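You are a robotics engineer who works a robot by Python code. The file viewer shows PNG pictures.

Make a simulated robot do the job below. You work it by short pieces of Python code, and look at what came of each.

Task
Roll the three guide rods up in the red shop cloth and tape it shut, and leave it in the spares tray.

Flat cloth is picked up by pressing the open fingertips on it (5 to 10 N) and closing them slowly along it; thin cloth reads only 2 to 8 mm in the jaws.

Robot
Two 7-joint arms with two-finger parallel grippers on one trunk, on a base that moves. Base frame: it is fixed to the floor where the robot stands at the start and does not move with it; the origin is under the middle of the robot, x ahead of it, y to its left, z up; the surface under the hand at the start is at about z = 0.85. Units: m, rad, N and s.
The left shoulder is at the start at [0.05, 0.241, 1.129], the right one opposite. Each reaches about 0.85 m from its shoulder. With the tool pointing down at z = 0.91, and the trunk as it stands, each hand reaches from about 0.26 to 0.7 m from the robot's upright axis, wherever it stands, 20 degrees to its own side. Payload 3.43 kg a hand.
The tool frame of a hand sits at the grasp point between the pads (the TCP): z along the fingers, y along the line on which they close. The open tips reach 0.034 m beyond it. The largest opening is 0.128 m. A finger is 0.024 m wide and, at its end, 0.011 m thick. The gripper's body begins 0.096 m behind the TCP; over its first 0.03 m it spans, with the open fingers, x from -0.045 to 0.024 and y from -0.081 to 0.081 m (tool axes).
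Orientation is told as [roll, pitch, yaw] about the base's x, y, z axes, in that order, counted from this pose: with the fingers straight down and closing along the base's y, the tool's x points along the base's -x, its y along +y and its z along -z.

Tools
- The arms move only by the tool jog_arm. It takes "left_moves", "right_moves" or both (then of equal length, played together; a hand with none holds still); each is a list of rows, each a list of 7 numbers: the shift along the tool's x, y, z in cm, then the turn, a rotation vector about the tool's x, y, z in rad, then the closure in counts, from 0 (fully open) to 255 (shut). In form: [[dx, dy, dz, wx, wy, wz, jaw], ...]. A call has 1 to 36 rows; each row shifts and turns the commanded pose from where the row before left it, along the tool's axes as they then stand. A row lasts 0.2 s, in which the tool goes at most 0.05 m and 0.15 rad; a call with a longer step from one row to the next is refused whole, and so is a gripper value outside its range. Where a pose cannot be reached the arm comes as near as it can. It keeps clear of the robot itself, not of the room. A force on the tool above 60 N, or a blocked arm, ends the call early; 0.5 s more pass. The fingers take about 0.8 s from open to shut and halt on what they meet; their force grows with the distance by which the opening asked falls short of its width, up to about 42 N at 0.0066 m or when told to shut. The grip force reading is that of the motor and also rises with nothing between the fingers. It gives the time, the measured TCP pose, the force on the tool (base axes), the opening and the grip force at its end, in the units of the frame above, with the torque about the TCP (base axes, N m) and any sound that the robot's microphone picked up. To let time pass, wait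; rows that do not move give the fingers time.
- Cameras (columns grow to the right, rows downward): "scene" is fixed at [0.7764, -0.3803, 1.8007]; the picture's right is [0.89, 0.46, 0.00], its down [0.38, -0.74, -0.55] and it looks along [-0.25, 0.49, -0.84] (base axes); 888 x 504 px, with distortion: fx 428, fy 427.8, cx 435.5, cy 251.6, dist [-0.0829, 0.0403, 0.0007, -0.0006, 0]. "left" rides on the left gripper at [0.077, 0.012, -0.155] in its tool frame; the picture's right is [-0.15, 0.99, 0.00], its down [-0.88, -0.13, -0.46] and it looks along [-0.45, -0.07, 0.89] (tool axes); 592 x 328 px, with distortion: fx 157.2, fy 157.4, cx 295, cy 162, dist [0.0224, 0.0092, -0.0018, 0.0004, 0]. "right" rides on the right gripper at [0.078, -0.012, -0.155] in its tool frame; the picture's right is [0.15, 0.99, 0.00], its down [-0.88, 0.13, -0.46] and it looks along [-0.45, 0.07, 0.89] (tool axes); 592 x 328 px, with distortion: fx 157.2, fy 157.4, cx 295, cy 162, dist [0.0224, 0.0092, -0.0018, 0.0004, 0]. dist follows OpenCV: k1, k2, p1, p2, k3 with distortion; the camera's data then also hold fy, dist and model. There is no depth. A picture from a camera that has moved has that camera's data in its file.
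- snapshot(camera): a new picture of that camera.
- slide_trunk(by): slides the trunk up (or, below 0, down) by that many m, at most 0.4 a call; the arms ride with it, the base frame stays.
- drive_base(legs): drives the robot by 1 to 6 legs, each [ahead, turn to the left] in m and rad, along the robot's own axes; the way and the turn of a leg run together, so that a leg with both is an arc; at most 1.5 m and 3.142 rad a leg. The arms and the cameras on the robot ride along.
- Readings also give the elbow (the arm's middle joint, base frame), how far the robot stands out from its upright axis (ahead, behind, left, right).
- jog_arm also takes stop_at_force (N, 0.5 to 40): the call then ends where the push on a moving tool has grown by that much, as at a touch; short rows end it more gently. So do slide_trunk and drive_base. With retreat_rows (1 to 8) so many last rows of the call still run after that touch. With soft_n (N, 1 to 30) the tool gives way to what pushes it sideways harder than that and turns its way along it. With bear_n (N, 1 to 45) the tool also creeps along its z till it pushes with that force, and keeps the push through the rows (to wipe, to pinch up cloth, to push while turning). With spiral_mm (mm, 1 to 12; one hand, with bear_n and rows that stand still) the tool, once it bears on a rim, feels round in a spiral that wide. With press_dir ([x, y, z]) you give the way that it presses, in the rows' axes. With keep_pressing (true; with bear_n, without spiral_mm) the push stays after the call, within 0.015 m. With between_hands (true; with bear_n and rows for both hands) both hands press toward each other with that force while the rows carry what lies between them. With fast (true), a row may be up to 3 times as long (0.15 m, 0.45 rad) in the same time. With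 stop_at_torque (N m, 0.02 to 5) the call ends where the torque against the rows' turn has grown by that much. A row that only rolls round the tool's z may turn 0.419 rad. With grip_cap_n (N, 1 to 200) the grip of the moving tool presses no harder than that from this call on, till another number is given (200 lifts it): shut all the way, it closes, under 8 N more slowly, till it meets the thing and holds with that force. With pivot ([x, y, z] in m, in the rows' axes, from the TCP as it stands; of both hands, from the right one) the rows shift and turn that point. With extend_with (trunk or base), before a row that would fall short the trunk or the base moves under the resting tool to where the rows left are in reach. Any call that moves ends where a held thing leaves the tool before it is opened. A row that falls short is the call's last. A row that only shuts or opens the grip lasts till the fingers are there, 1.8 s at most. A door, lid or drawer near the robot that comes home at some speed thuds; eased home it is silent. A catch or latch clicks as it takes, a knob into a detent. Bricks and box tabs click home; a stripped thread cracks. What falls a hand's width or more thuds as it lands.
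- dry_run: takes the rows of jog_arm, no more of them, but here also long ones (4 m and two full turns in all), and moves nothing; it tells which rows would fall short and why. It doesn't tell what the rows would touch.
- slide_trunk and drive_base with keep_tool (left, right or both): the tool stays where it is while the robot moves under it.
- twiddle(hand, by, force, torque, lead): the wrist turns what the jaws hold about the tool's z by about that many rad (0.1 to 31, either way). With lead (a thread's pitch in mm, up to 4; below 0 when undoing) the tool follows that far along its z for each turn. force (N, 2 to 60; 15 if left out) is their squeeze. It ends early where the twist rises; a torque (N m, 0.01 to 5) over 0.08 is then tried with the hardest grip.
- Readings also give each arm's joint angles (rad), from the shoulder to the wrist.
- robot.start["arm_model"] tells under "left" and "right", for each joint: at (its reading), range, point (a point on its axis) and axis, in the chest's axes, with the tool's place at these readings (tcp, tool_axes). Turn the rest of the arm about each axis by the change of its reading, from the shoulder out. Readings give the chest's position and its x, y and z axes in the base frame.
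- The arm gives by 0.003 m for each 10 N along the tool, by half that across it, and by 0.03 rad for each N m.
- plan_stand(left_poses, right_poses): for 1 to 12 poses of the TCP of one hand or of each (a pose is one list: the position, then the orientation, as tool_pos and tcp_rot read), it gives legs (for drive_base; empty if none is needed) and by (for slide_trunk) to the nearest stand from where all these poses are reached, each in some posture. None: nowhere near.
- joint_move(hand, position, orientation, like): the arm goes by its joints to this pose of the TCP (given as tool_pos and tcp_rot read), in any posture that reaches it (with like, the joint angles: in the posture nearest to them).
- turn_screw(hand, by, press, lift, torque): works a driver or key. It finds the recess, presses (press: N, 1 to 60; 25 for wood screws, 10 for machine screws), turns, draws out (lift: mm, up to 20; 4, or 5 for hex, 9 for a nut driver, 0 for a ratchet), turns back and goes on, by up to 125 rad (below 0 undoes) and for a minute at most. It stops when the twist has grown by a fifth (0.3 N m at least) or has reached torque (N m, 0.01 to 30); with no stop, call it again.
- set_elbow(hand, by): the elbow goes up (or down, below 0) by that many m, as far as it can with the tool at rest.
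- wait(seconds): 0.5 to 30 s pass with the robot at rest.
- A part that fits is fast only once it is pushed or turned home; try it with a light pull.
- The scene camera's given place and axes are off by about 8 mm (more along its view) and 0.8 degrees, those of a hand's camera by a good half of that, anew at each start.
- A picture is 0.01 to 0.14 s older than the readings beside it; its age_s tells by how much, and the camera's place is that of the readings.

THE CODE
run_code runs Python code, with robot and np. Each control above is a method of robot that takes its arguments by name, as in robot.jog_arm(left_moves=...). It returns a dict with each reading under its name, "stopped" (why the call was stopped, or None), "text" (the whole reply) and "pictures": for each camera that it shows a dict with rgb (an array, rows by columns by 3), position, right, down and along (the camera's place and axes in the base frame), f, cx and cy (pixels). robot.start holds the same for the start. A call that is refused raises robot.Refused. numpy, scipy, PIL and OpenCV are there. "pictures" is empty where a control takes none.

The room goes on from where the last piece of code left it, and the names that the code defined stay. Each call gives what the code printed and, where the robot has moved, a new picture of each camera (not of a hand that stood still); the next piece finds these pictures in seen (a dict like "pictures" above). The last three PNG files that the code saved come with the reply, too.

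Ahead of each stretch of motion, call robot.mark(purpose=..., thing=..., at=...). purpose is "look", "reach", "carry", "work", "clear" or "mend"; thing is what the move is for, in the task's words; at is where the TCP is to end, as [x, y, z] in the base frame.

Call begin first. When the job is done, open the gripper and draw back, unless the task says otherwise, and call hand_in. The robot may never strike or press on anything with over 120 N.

Request:
begin()

```text
The code runs in /workdir/runs/start0.
t: 0.0
left_tool_pos: [0.2897, 0.5371, 1.1246]
left_tcp_rot: [0.001, -0.002, 0.001]
left_force: [0.2, -1.2, 0.2]
left_moment: [0.01, 0.02, -0.04]
left_finger_gap: 0.1278
left_gripper_force: 0.0
left_joint angles: [1.936, 0.01, 1.152, 1.641, 1.152, 1.93, 1.335]
left_elbow: [0.3347, 0.2621, 1.2481]
right_tool_pos: [0.4245, -0.1206, 1.1769]
right_tcp_rot: [0.001, 0.0, -0.001]
right_force: [-0.7, -0.3, 0.2]
right_moment: [-0.01, 0.01, -0.01]
right_finger_gap: 0.1281
right_gripper_force: 0.1
right_joint angles: [2.101, 0.443, -1.389, 1.438, -1.108, 2.011, -1.997]
right_elbow: [0.2967, -0.3562, 1.2755]
trunk travel left (down, up): [-0.3, 0.101]
robot x, y, heading: [0.0022, 0.0027, 0.004]
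stands out: [0.469, 0.28, 0.618, 0.423]
chest position: [0.0002, -0.0001, 1.1282]
chest axes: [[1.0, 0.0, 0.0], [0.0, 1.0, 0.0], [0.0, 0.0, 1.0]]
at 0 s; pictures: scene, right, left
```

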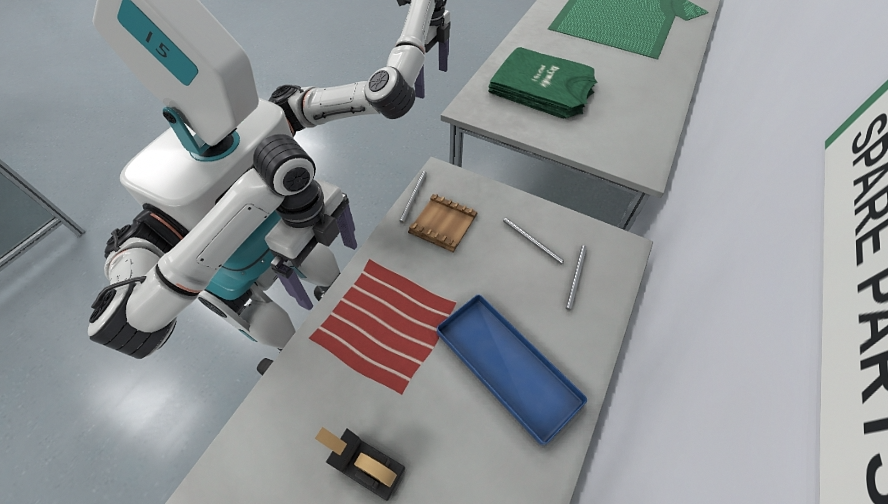

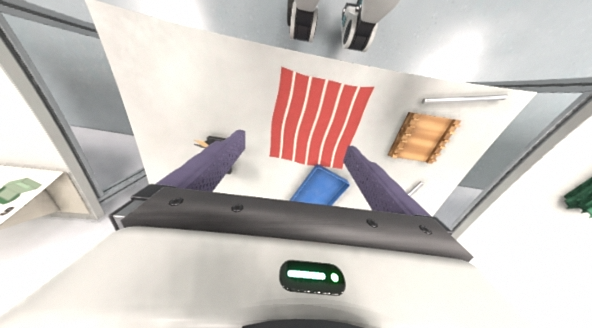

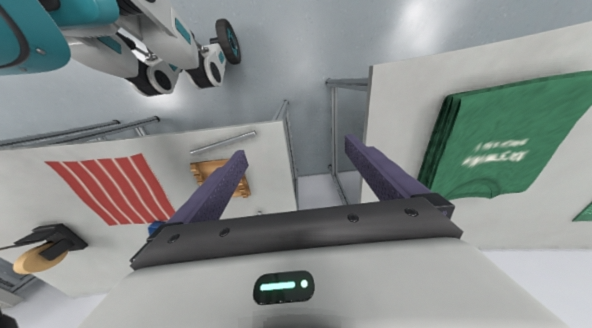

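```python
import numpy as np, cv2
from PIL import Image
print(robot.start.keys())
for k,v in robot.start['pictures'].items():
    print(k,{a:(b if a!='rgb' else b.shape) for a,b in v.items()})
print(robot.start['arm_model'])
P=robot.start['pictures']
im=Image.fromarray(P['scene']['rgb'])
im.crop((280,140,680,504)).resize((1400,1274),Image.LANCZOS).save('a.png')
Image.fromarray(P['right']['rgb']).crop((150,30,550,240)).resize((1600,840),Image.LANCZOS).save('b.png')
Image.fromarray(P['left']['rgb']).crop((0,100,320,300)).resize((1600,1000),Image.LANCZOS).save('c.png')
```

```text
dict_keys(['stopped', 'text', 't', 'left_tool_pos', 'left_tcp_rot', 'left_force', 'left_moment', 'left_finger_gap', 'left_gripper_force', 'left_joint angles', 'left_elbow', 'right_tool_pos', 'right_tcp_rot', 'right_force', 'right_moment', 'right_finger_gap', 'right_gripper_force', 'right_joint angles', 'right_elbow', 'trunk travel left (down, up)', 'robot x, y, heading', 'stands out', 'chest position', 'chest axes', 'pictures', 'arm_model'])
scene {'position': array([ 0.7764, -0.3803,  1.8007]), 'right': array([0.8897, 0.4565, 0.    ]), 'down': array([ 0.3812, -0.743 , -0.5501]), 'along': array([-0.2511,  0.4895, -0.8351]), 'f': 428.0, 'cx': 435.5, 'cy': 251.6, 'fy': 427.8, 'dist': array([-0.0829,  0.0403,  0.0007, -0.0006,  0.    ]), 'model': 'radial', 'age_s': 0.106, 'rgb': (504, 888, 3)}
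right {'position': array([ 0.3462, -0.1313,  1.3325]), 'right': array([-1.469e-01,  9.891e-01,  5.000e-04]), 'down': array([0.8795, 0.1304, 0.4577]), 'along': array([ 0.4526,  0.0676, -0.8892]), 'f': 157.2, 'cx': 295.0, 'cy': 162.0, 'fy': 157.4, 'dist': array([ 0.0224,  0.0092, -0.0018,  0.0004,  0.    ]), 'model': 'radial', 'age_s': 0.044, 'rgb': (328, 592, 3)}
left {'position': array([0.2118, 0.5496, 1.2803]), 'right': array([1.471e-01, 9.891e-01, 3.000e-04]), 'down': array([ 0.8795, -0.1309,  0.4576]), 'along': array([ 0.4526, -0.0671, -0.8892]), 'f': 157.2, 'cx': 295.0, 'cy': 162.0, 'fy': 157.4, 'dist': array([ 0.0224,  0.0092, -0.0018,  0.0004,  0.    ]), 'model': 'radial', 'age_s': 0.019, 'rgb': (328, 592, 3)}
{'left': {'at': [1.93505, 0.01065, 1.15192, 1.64009, 1.15227, 1.93016, 1.33553], 'range': [[-1.15192, 2.96706], [-0.40143, 2.56563], [-2.56563, 2.56563], [0.03491, 2.51327], [-2.86234, 2.86234], [-2.00713, 2.00713], [-3.00197, 3.00197]], 'point': [[0.05, 0.1768, 0.0], [0.05, 0.2412, 0.0], [0.1369, 0.2421, 0.0331], [0.3366, 0.2627, 0.118], [0.334, 0.3516, 0.1593], [0.2895, 0.5374, 0.2309], [0.2896, 0.5373, 0.1759]], 'axis': [[0.0, -1.0, 0.0], [-0.3563, 0.0, 0.9344], [-0.9343, -0.0106, -0.3563], [-0.3215, -0.4067, 0.8551], [0.2183, -0.9106, -0.351], [-0.9725, -0.2327, -0.001], [-0.0012, 0.0004, 1.0]], 'slides': [False, False, False, False, False, False, False], 'tcp': [0.2898, 0.5373, -0.0051], 'tool_axes': [[-1.0, 0.0003, -0.0012], [0.0003, 1.0, -0.0004], [0.0012, -0.0004, -1.0]]}, 'right': {'at': [2.1012, 0.44296, -1.38998, 1.43833, -1.10759, 2.00992, -1.99578], 'range': [[-1.15192, 2.96706], [-0.40143, 2.56563], [-2.56563, 2.56563], [0.03491, 2.51327], [-2.86234, 2.86234], [-2.00713, 2.00713], [-3.00197, 3.00197]], 'point': [[0.05, -0.1767, 0.0], [0.05, -0.2411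, 0.0], [0.1225, -0.281, 0.0425], [0.2971, -0.3562, 0.149], [0.3476, -0.2879, 0.198], [0.4238, -0.1198, 0.2848], [0.4238, -0.1198, 0.2298]], 'axis': [[0.0, -1.0, 0.0], [0.5058, 0.0, -0.8626], [0.7794, -0.4286, 0.457], [-0.5641, -0.1624, 0.8096], [0.3733, 0.8244, 0.4254], [-0.911, 0.4125, 0.0], [0.0001, 0.0003, -1.0]], 'slides': [False, False, False, False, False, False, False], 'tcp': [0.4238, -0.1197, 0.0488], 'tool_axes': [[-1.0, 0.0001, -0.0001], [0.0001, 1.0, 0.0003], [0.0001, 0.0003, -1.0]]}}
at 0 s; pictures: a.png, b.png, c.png
```

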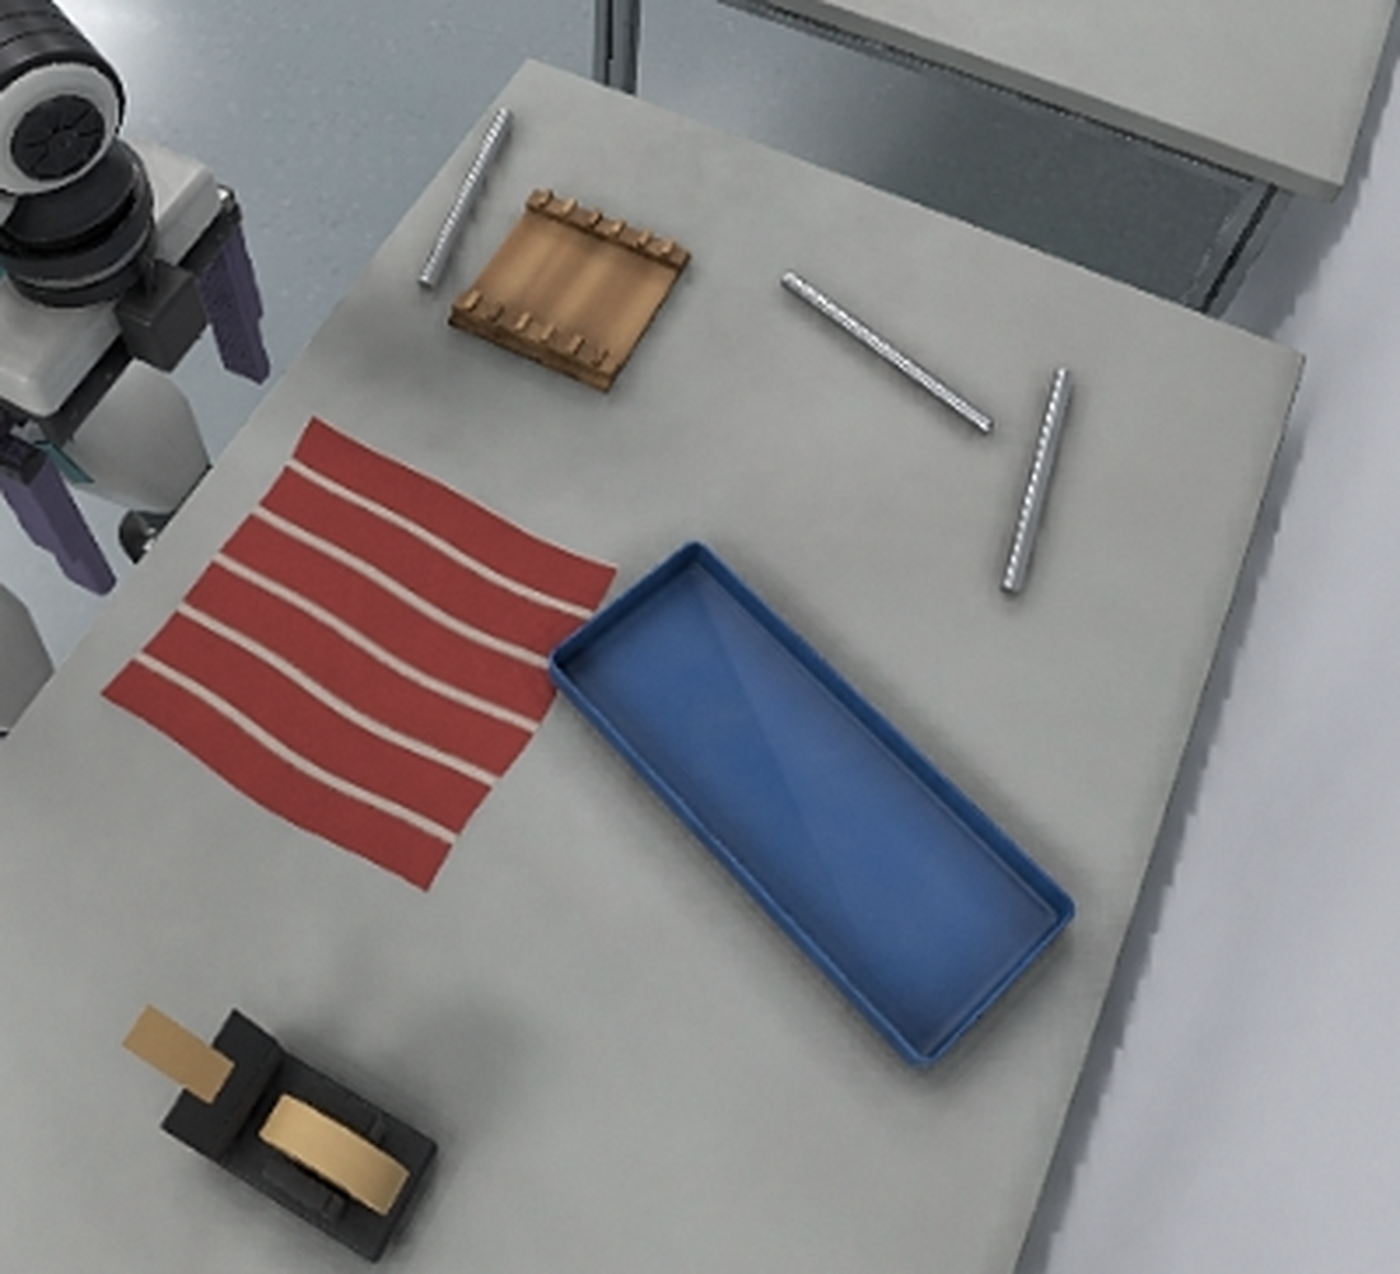

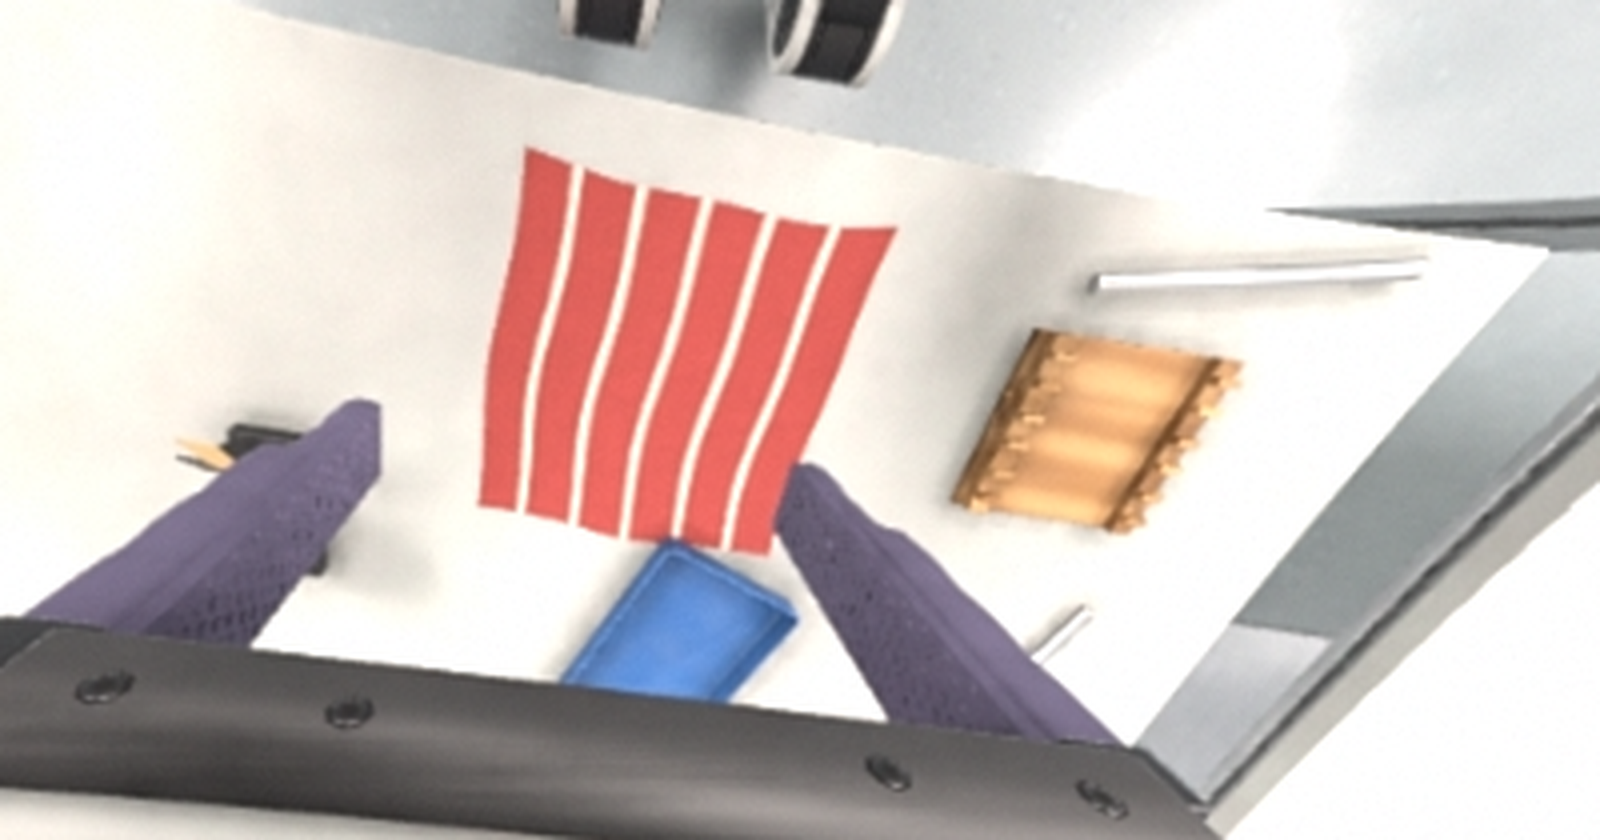

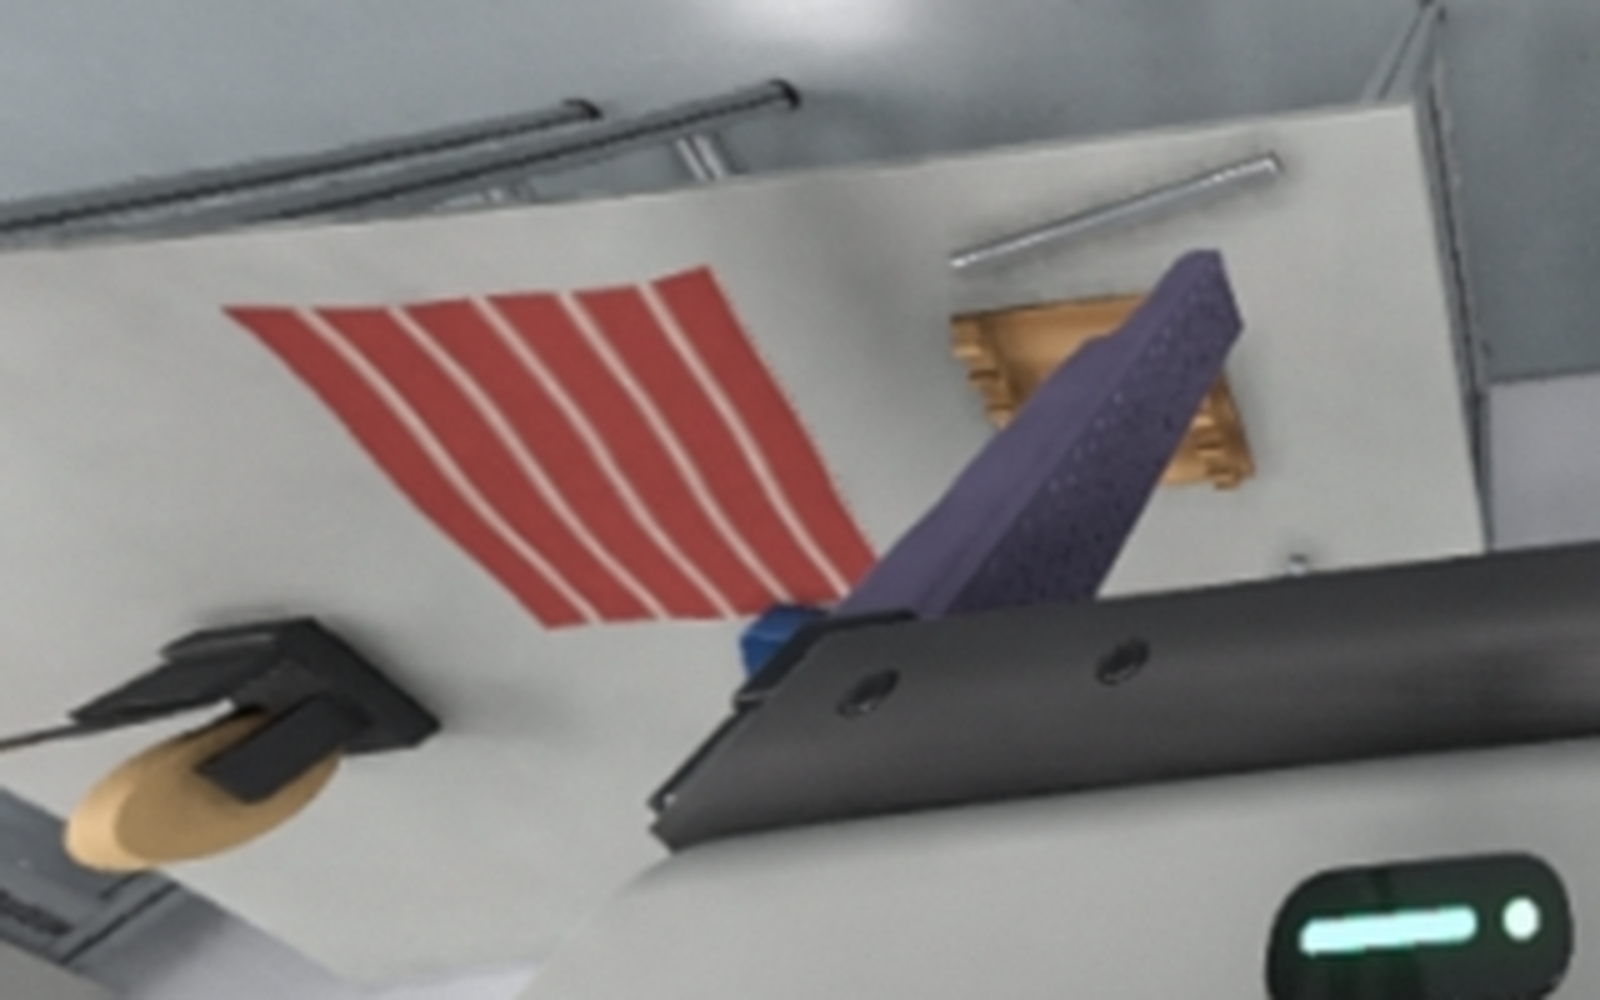

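```python
def ray(c,u,v):
    K=np.array([[c['f'],0,c['cx']],[0,c.get('fy',c['f']),c['cy']],[0,0,1]])
    p=cv2.undistortPointsIter(np.array([[[u,v]]],float),K,np.array(c['dist'],float),None,None,(3,100,1e-9))[0,0]
    d=p[0]*np.array(c['right'])+p[1]*np.array(c['down'])+np.array(c['along'])
    return np.array(c['position']),d/np.linalg.norm(d)
def onz(c,u,v,z):
    o,d=ray(c,u,v); return o+d*(z-o[2])/d[2]
def proj(c,p):
    p=np.atleast_2d(np.array(p,float))-np.array(c['position'])
    q=np.stack([p@c['right'],p@c['down'],p@c['along']],1)
    K=np.array([[c['f'],0,c['cx']],[0,c.get('fy',c['f']),c['cy']],[0,0,1]])
    return cv2.projectPoints(q,np.zeros(3),np.zeros(3),K,np.array(c['dist'],float))[0][:,0]
def tri(obs):
    A=np.zeros((3,3));b=np.zeros(3);rs=[]
    for c,u,v in obs:
        o,d=ray(c,u,v);M=np.eye(3)-np.outer(d,d);A+=M;b+=M@o;rs.append((o,M))
    p=np.linalg.solve(A,b)
    return p,[round(float(np.linalg.norm(M@(p-o))),4) for o,M in rs]
np.set_printoptions(precision=4,suppress=True)
S,R,L=P['scene'],P['right'],P['left']
sa=lambda x,y:(280+(x+.5)/3.5-.5,140+(y+.5)/3.5-.5)
rb=lambda x,y:(150+(x+.5)/4-.5,30+(y+.5)/4-.5)
lc=lambda x,y:((x+.5)/5-.5,100+(y+.5)/5-.5)
pts={'cloth NL':[(314,417),(898,227),(708,266)],'cloth NR':[(102,693),(526,147),(222,307)],'cloth FR':[(428,891),(479,505),(548,629)],'cloth FL':[(617,569),(770,555),None],
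'rod1a':[(425,284),(1095,283),(953,263)],'rod1b':[(505,113),(1425,268),(1278,163)],'tablecorner':[(528,59),(1549,250),(1414,97)],'rod2a':[(787,279),(1090,610),(1298,562)]}
for k,(a,b,c) in pts.items():
    obs=[(S,*sa(*a)),(R,*rb(*b))]+([(L,*lc(*c))] if c else [])
    print(k,*tri(obs),'| z=.85:',[onz(o[0],o[1],o[2],.85)[:2] for o in obs])
for k,a in {'rod2b':(990,429),'rod3a':(1063,372),'rod3b':(1012,590)}.items(): print(k,onz(S,*sa(*a),.856))
for k,a in {'tray':(695,541),'t2':(549,661),'t3':(922,1070),'t4':(1076,910)}.items(): print(k,onz(S,*sa(*a),.88))
def crop(c,box,s,name):
    im=Image.fromarray(c['rgb']).crop(box); im.resize((int(im.width*s),int(im.height*s)),Image.BICUBIC).save(name)
crop(S,(300,410,420,504),10,'a.png')
crop(R,(180,120,260,190),12,'b.png')
crop(L,(0,210,100,290),12,'c.png')
```

```text
cloth NL [0.3366 0.0813 0.8488] [0.0082, 0.0074, 0.0031] | z=.85: [array([0.3458, 0.0772]), array([0.3305, 0.0854]), array([0.3359, 0.0782])]
cloth NR [ 0.326  -0.1751  0.8498] [0.0082, 0.0066, 0.0046] | z=.85: [array([ 0.335 , -0.1772]), array([ 0.3204, -0.1715]), array([ 0.3253, -0.1833])]
cloth FR [ 0.5894 -0.1886  0.8477] [0.0065, 0.0074, 0.0055] | z=.85: [array([ 0.5963, -0.1905]), array([ 0.5815, -0.1838]), array([ 0.5903, -0.1953])]
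cloth FL [0.6006 0.0777 0.8327] [0.0025, 0.0025] | z=.85: [array([0.6038, 0.0667]), array([0.5925, 0.0731])]
rod1a [0.3522 0.2242 0.8566] [0.0079, 0.007, 0.0028] | z=.85: [array([0.3578, 0.2249]), array([0.3466, 0.2344]), array([0.3535, 0.2159])]
rod1b [0.3205 0.4231 0.8547] [0.0086, 0.0088, 0.0009] | z=.85: [array([0.3267, 0.4193]), array([0.314 , 0.4388]), array([0.3219, 0.4207])]
tablecorner [0.301  0.5029 0.8408] [0.0081, 0.0076, 0.0023] | z=.85: [array([0.3137, 0.4874]), array([0.2975, 0.5015]), array([0.2973, 0.5027])]
rod2a [0.6084 0.362  0.8556] [0.0065, 0.0076, 0.0026] | z=.85: [array([0.6134, 0.3619]), array([0.606 , 0.3735]), array([0.6155, 0.3568])]
rod2b [0.8036 0.2958 0.856 ]
rod3a [0.8383 0.3717 0.856 ]
rod3b [0.8591 0.1748 0.856 ]
tray [0.648  0.0966 0.88  ]
t2 [ 0.5987 -0.0287  0.88  ]
t3 [ 0.9059 -0.1576  0.88  ]
t4 [ 0.9593 -0.0291  0.88  ]
at 0 s; pictures: a.png, b.png, c.png
```

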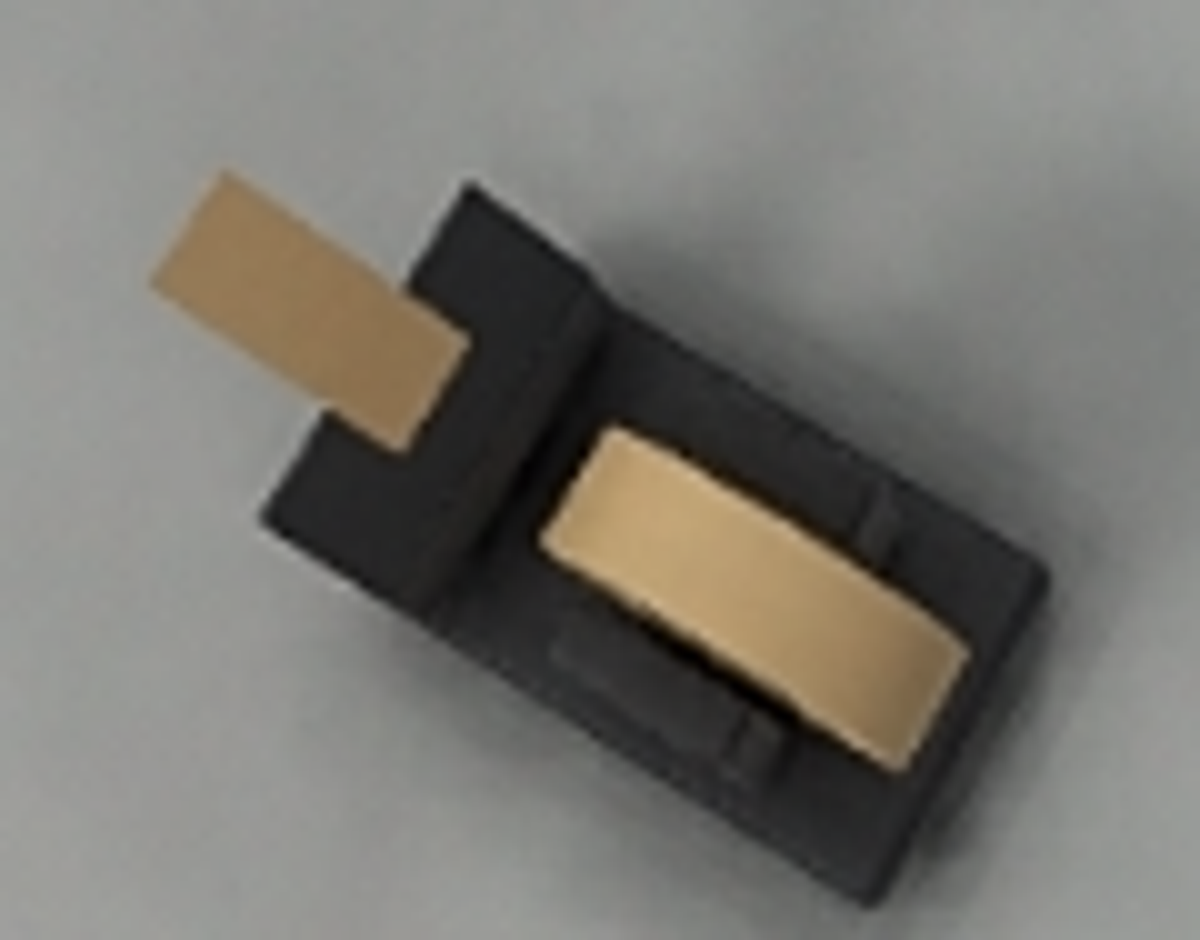

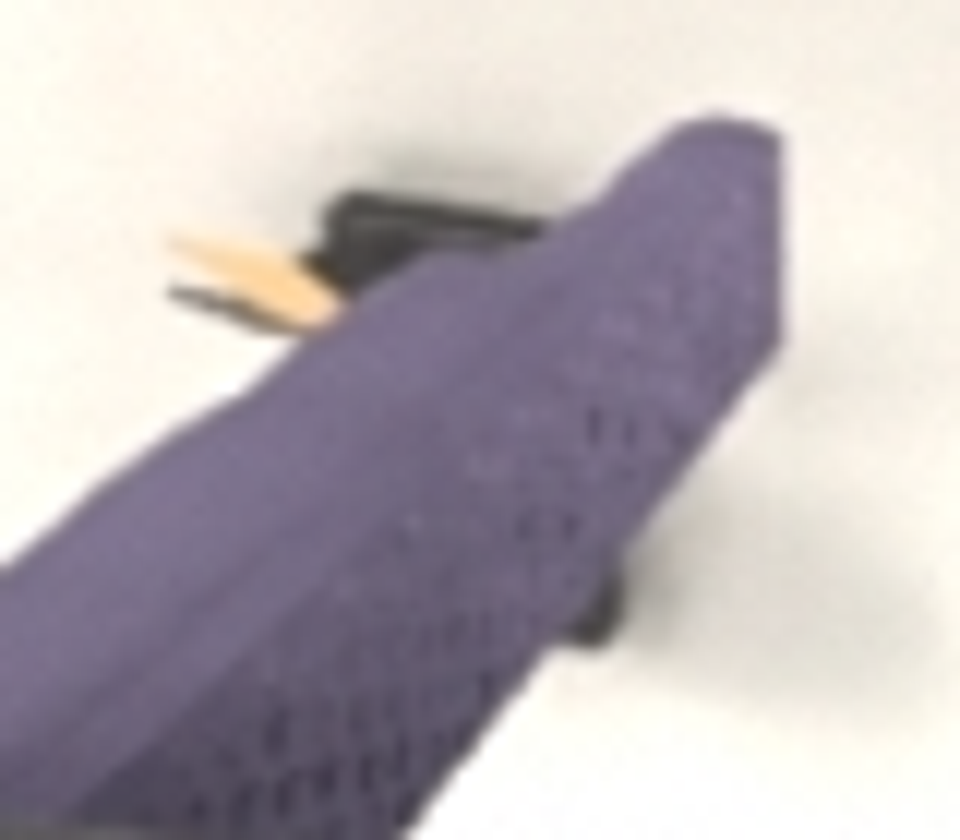

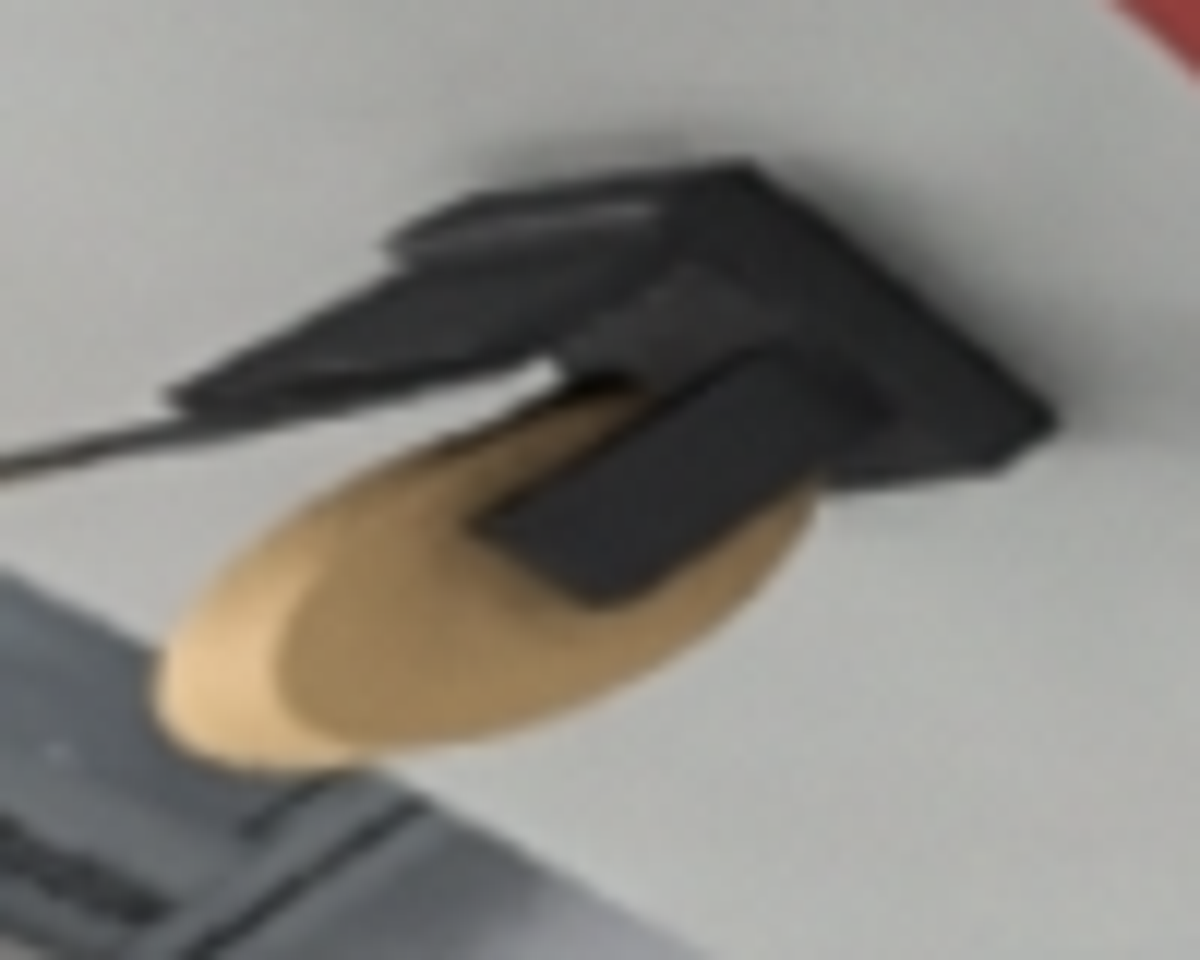

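```python
s10=lambda x,y:(300+(x+.5)/10-.5,410+(y+.5)/10-.5)
r12=lambda x,y:(180+(x+.5)/12-.5,120+(y+.5)/12-.5)
l12=lambda x,y:((x+.5)/12-.5,210+(y+.5)/12-.5)
print('tray corner',tri([(S,*sa(549,661)),(R,*rb(676,538))]))
print('tray corner2',tri([(S,*sa(695,541)),(R,*rb(798,617))]))
print('tab corner right',tri([(S,*s10(150,283)),(R,*r12(160,232))]))
print('tower top near right',tri([(S,*s10(260,520)),(R,*r12(165,290)),(L,*l12(165,397))]))
print('base far left',tri([(S,*s10(1050,575)),(L,*l12(1060,420))]))
for z in (.93,.95,.97,.99):
    print(z,[onz(S,*s10(*p),z)[:2] for p in [(228,170),(150,283),(402,455),(470,342)]])
for name,poses in {'rod3':[[0.85,0.273,0.886,0,0,1.67]],'rod3b':[[0.85,0.273,0.886,0,0,-1.47]],'rod2':[[0.706,0.33,0.886,0,0,-0.33]],'rod1':[[0.336,0.323,0.886,0,0,-1.41]],'place':[[0.40,-0.05,0.886,0,0,-1.57]]}.items():
    print(name,robot.plan_stand(left_poses=poses))
crop(S,(60,60,460,420),3,'a.png')
crop(L,(0,0,320,160),4,'b.png')
crop(R,(220,0,460,100),5,'c.png')
```

```text
tray corner (array([ 0.5915, -0.0121,  0.8416]), [0.0019, 0.0019])
tray corner2 (array([0.6452, 0.1092, 0.8607]), [0.0023, 0.0023])
tab corner right (array([ 0.5114, -0.3594,  0.9587]), [0.0017, 0.0017])
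tower top near right (array([ 0.5461, -0.384 ,  0.9119]), [0.0046, 0.0059, 0.0077])
base far left (array([ 0.6697, -0.3192,  0.8538]), [0.0047, 0.0047])
0.93 [array([ 0.5049, -0.333 ]), array([ 0.5036, -0.3573]), array([ 0.5637, -0.3604]), array([ 0.5641, -0.3375])]
0.95 [array([ 0.5111, -0.3341]), array([ 0.5098, -0.3579]), array([ 0.5686, -0.3609]), array([ 0.5689, -0.3384])]
0.97 [array([ 0.5174, -0.3352]), array([ 0.5161, -0.3584]), array([ 0.5735, -0.3613]), array([ 0.5738, -0.3394])]
0.99 [array([ 0.5236, -0.3362]), array([ 0.5224, -0.3589]), array([ 0.5784, -0.3618]), array([ 0.5787, -0.3404])]
rod3 {'stopped': None, 'text': 'legs: [[0.0, 1.107], [0.1677, 0.0], [0.0, -2.154]]\nby: -0.1', 'legs': [[0.0, 1.107], [0.1677, 0.0], [0.0, -2.154]], 'by': -0.1, 'pictures': {}}
rod3b {'stopped': None, 'text': 'legs: [[0.0, 1.107], [0.1677, 0.0], [0.0, -2.154]]\nby: -0.1', 'legs': [[0.0, 1.107], [0.1677, 0.0], [0.0, -2.154]], 'by': -0.1, 'pictures': {}}
rod2 {'stopped': None, 'text': 'legs: [[0.075, 0.0], [0.0, -0.524]]\nby: 0.0', 'legs': [[0.075, 0.0], [0.0, -0.524]], 'by': 0.0, 'pictures': {}}
rod1 {'stopped': None, 'text': 'legs: []\nby: 0.0', 'legs': [], 'by': 0.0, 'pictures': {}}
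place {'stopped': None, 'text': 'legs: []\nby: 0.1', 'legs': [], 'by': 0.1, 'pictures': {}}
at 0 s; pictures: scene, a.png, b.png, c.png
```

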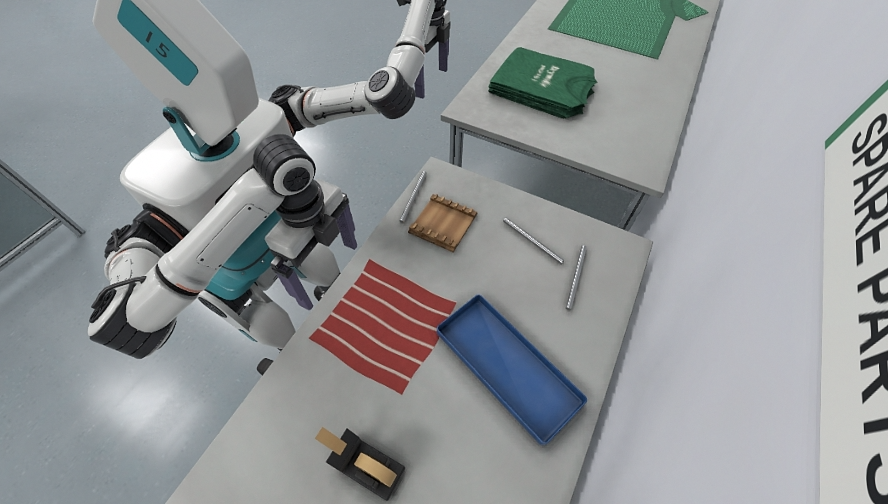

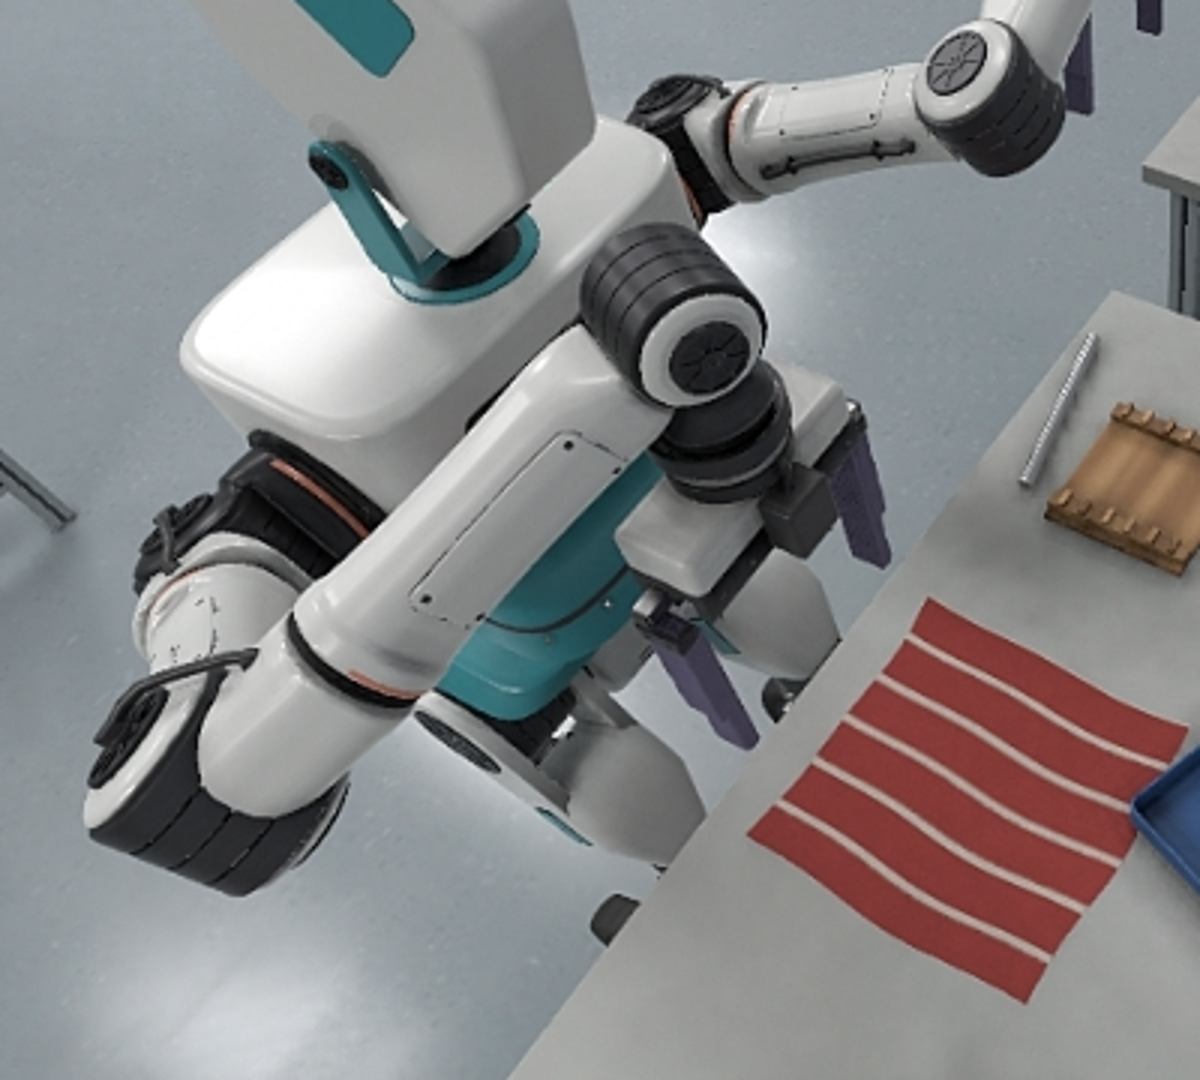

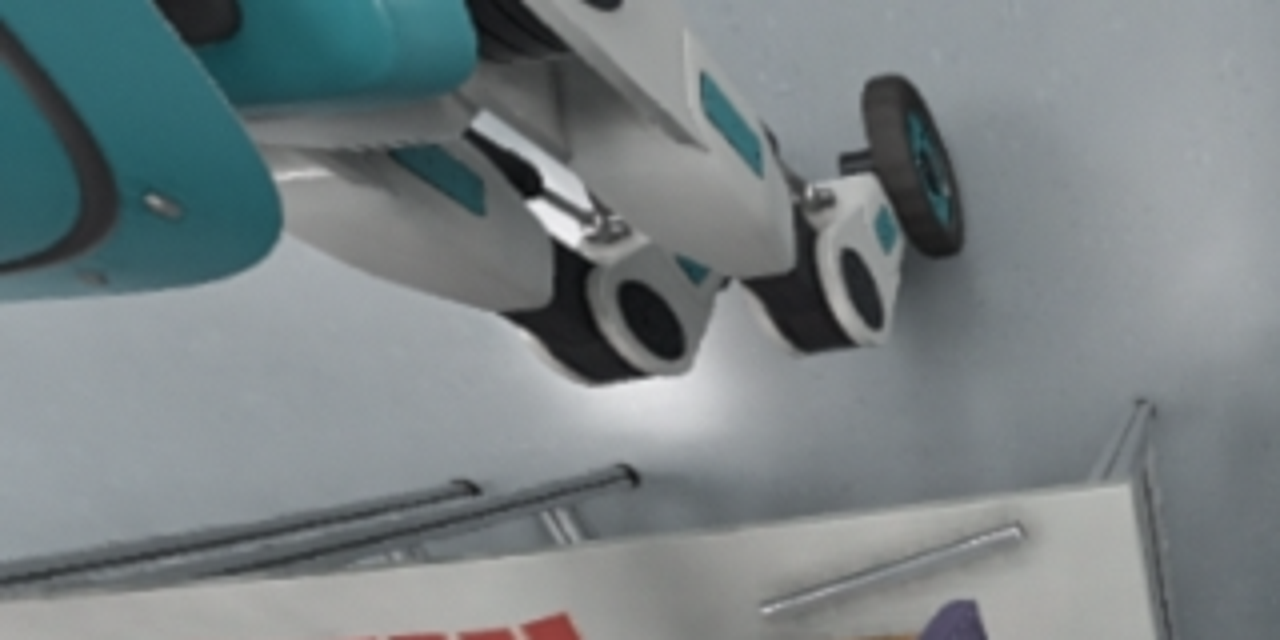

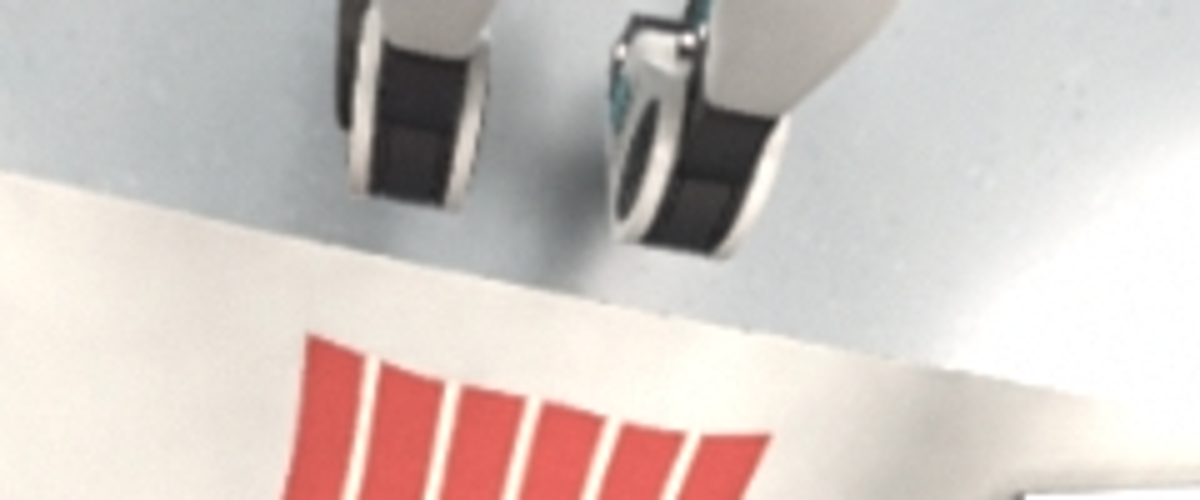

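```python
def ony(c,u,v,y):
    o,d=ray(c,u,v); return o+d*(y-o[1])/d[1]
print('left knee',tri([(L,830/4,350/4),(R,220+680/5,255/5)]))
print('right knee',tri([(L,620/4,383/4),(R,220+410/5,205/5)]))
for nm,p in {'belly':(250,262),'belly2':(100,295),'belly3':(0,303),'hip':(440,95),'hip2':(250,110),'thighL':(620,200)}.items():
    print(nm,[ony(L,p[0]/4,p[1]/4,y) for y in (0,0.06,0.12)])
for nm,p in {'hipR':(530,718),'hipF':(640,620)}.items():
    print(nm,[onz(S,60+p[0]/3,60+p[1]/3,z) for z in (.7,.75,.8,.85)])
print('table',[onz(R,*p,.85) for p in [(85,0),(140,180),(537,92)]],onz(S,653,241,.85))
print('leg',onz(L,1140/4,405/4,0))
from scipy.spatial.transform import Rotation as Ro
from scipy.optimize import least_squares
AM=robot.start['arm_model']
R0=np.diag([-1.,1,-1])
def rpy2R(r): return Ro.from_euler('xyz',r).as_matrix()@R0
def R2rpy(M): return Ro.from_matrix(M@R0.T).as_euler('xyz')
def fk(h,q,pts=False):
    m=AM[h];Rm=np.eye(3);t=np.zeros(3);out=[]
    for a,p,q0,qi in zip(m['axis'],m['point'],m['at'],q):
        a=np.array(a);p=np.array(p);out.append(Rm@p+t)
        Ri=Ro.from_rotvec(a/np.linalg.norm(a)*(qi-q0)).as_matrix()
        t=t+Rm@(p-Ri@p);Rm=Rm@Ri
    r=(Rm@np.array(m['tcp'])+t,Rm@np.array(m['tool_axes']).T)
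    return r+(np.array(out),) if pts else r
pp=np.array(AM['left']['point']);print([np.linalg.norm(pp[i]-pp[j]) for i,j in((1,3),(3,5))])
crop(L,(0,0,592,328),2.5,'a.png');crop(R,(0,0,592,328),2.5,'b.png')
```

```text
left knee (array([0.1866, 0.1309, 0.4375]), [0.0034, 0.0034])
right knee (array([ 0.1885, -0.1229,  0.4479]), [0.0024, 0.0024])
belly [array([0.1139, 0.    , 0.8089]), array([0.1246, 0.06  , 0.8604]), array([0.1353, 0.12  , 0.9118])]
belly2 [array([0.1361, 0.    , 0.8762]), array([0.1443, 0.06  , 0.9203]), array([0.1526, 0.12  , 0.9644])]
belly3 [array([0.1423, 0.    , 0.9067]), array([0.1499, 0.06  , 0.9475]), array([0.1574, 0.12  , 0.9883])]
hip [array([-0.0115,  0.    ,  0.6157]), array([0.0129, 0.06  , 0.6883]), array([0.0373, 0.12  , 0.7608])]
hip2 [array([0.0329, 0.    , 0.7511]), array([0.0524, 0.06  , 0.8089]), array([0.072 , 0.12  , 0.8667])]
thighL [array([0.0303, 0.    , 0.4792]), array([0.0501, 0.06  , 0.5667]), array([0.0699, 0.12  , 0.6541])]
hipR [array([ 0.0061, -0.1476,  0.7   ]), array([ 0.041 , -0.1582,  0.75  ]), array([ 0.076 , -0.1687,  0.8   ]), array([ 0.111 , -0.1793,  0.85  ])]
hipF [array([ 0.0316, -0.009 ,  0.7   ]), array([ 0.0654, -0.0259,  0.75  ]), array([ 0.0993, -0.0427,  0.8   ]), array([ 0.1331, -0.0596,  0.85  ])]
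table [array([ 0.278 , -0.5904,  0.85  ]), array([ 0.7451, -0.6305,  0.85  ]), array([0.2972, 0.5015, 0.85  ])] [1.0088 0.4826 0.85  ]
leg [0.3389 0.454  0.    ]
[np.float64(0.3106860312276688), np.float64(0.3007073494279779)]
at 0 s; pictures: a.png, b.png
```

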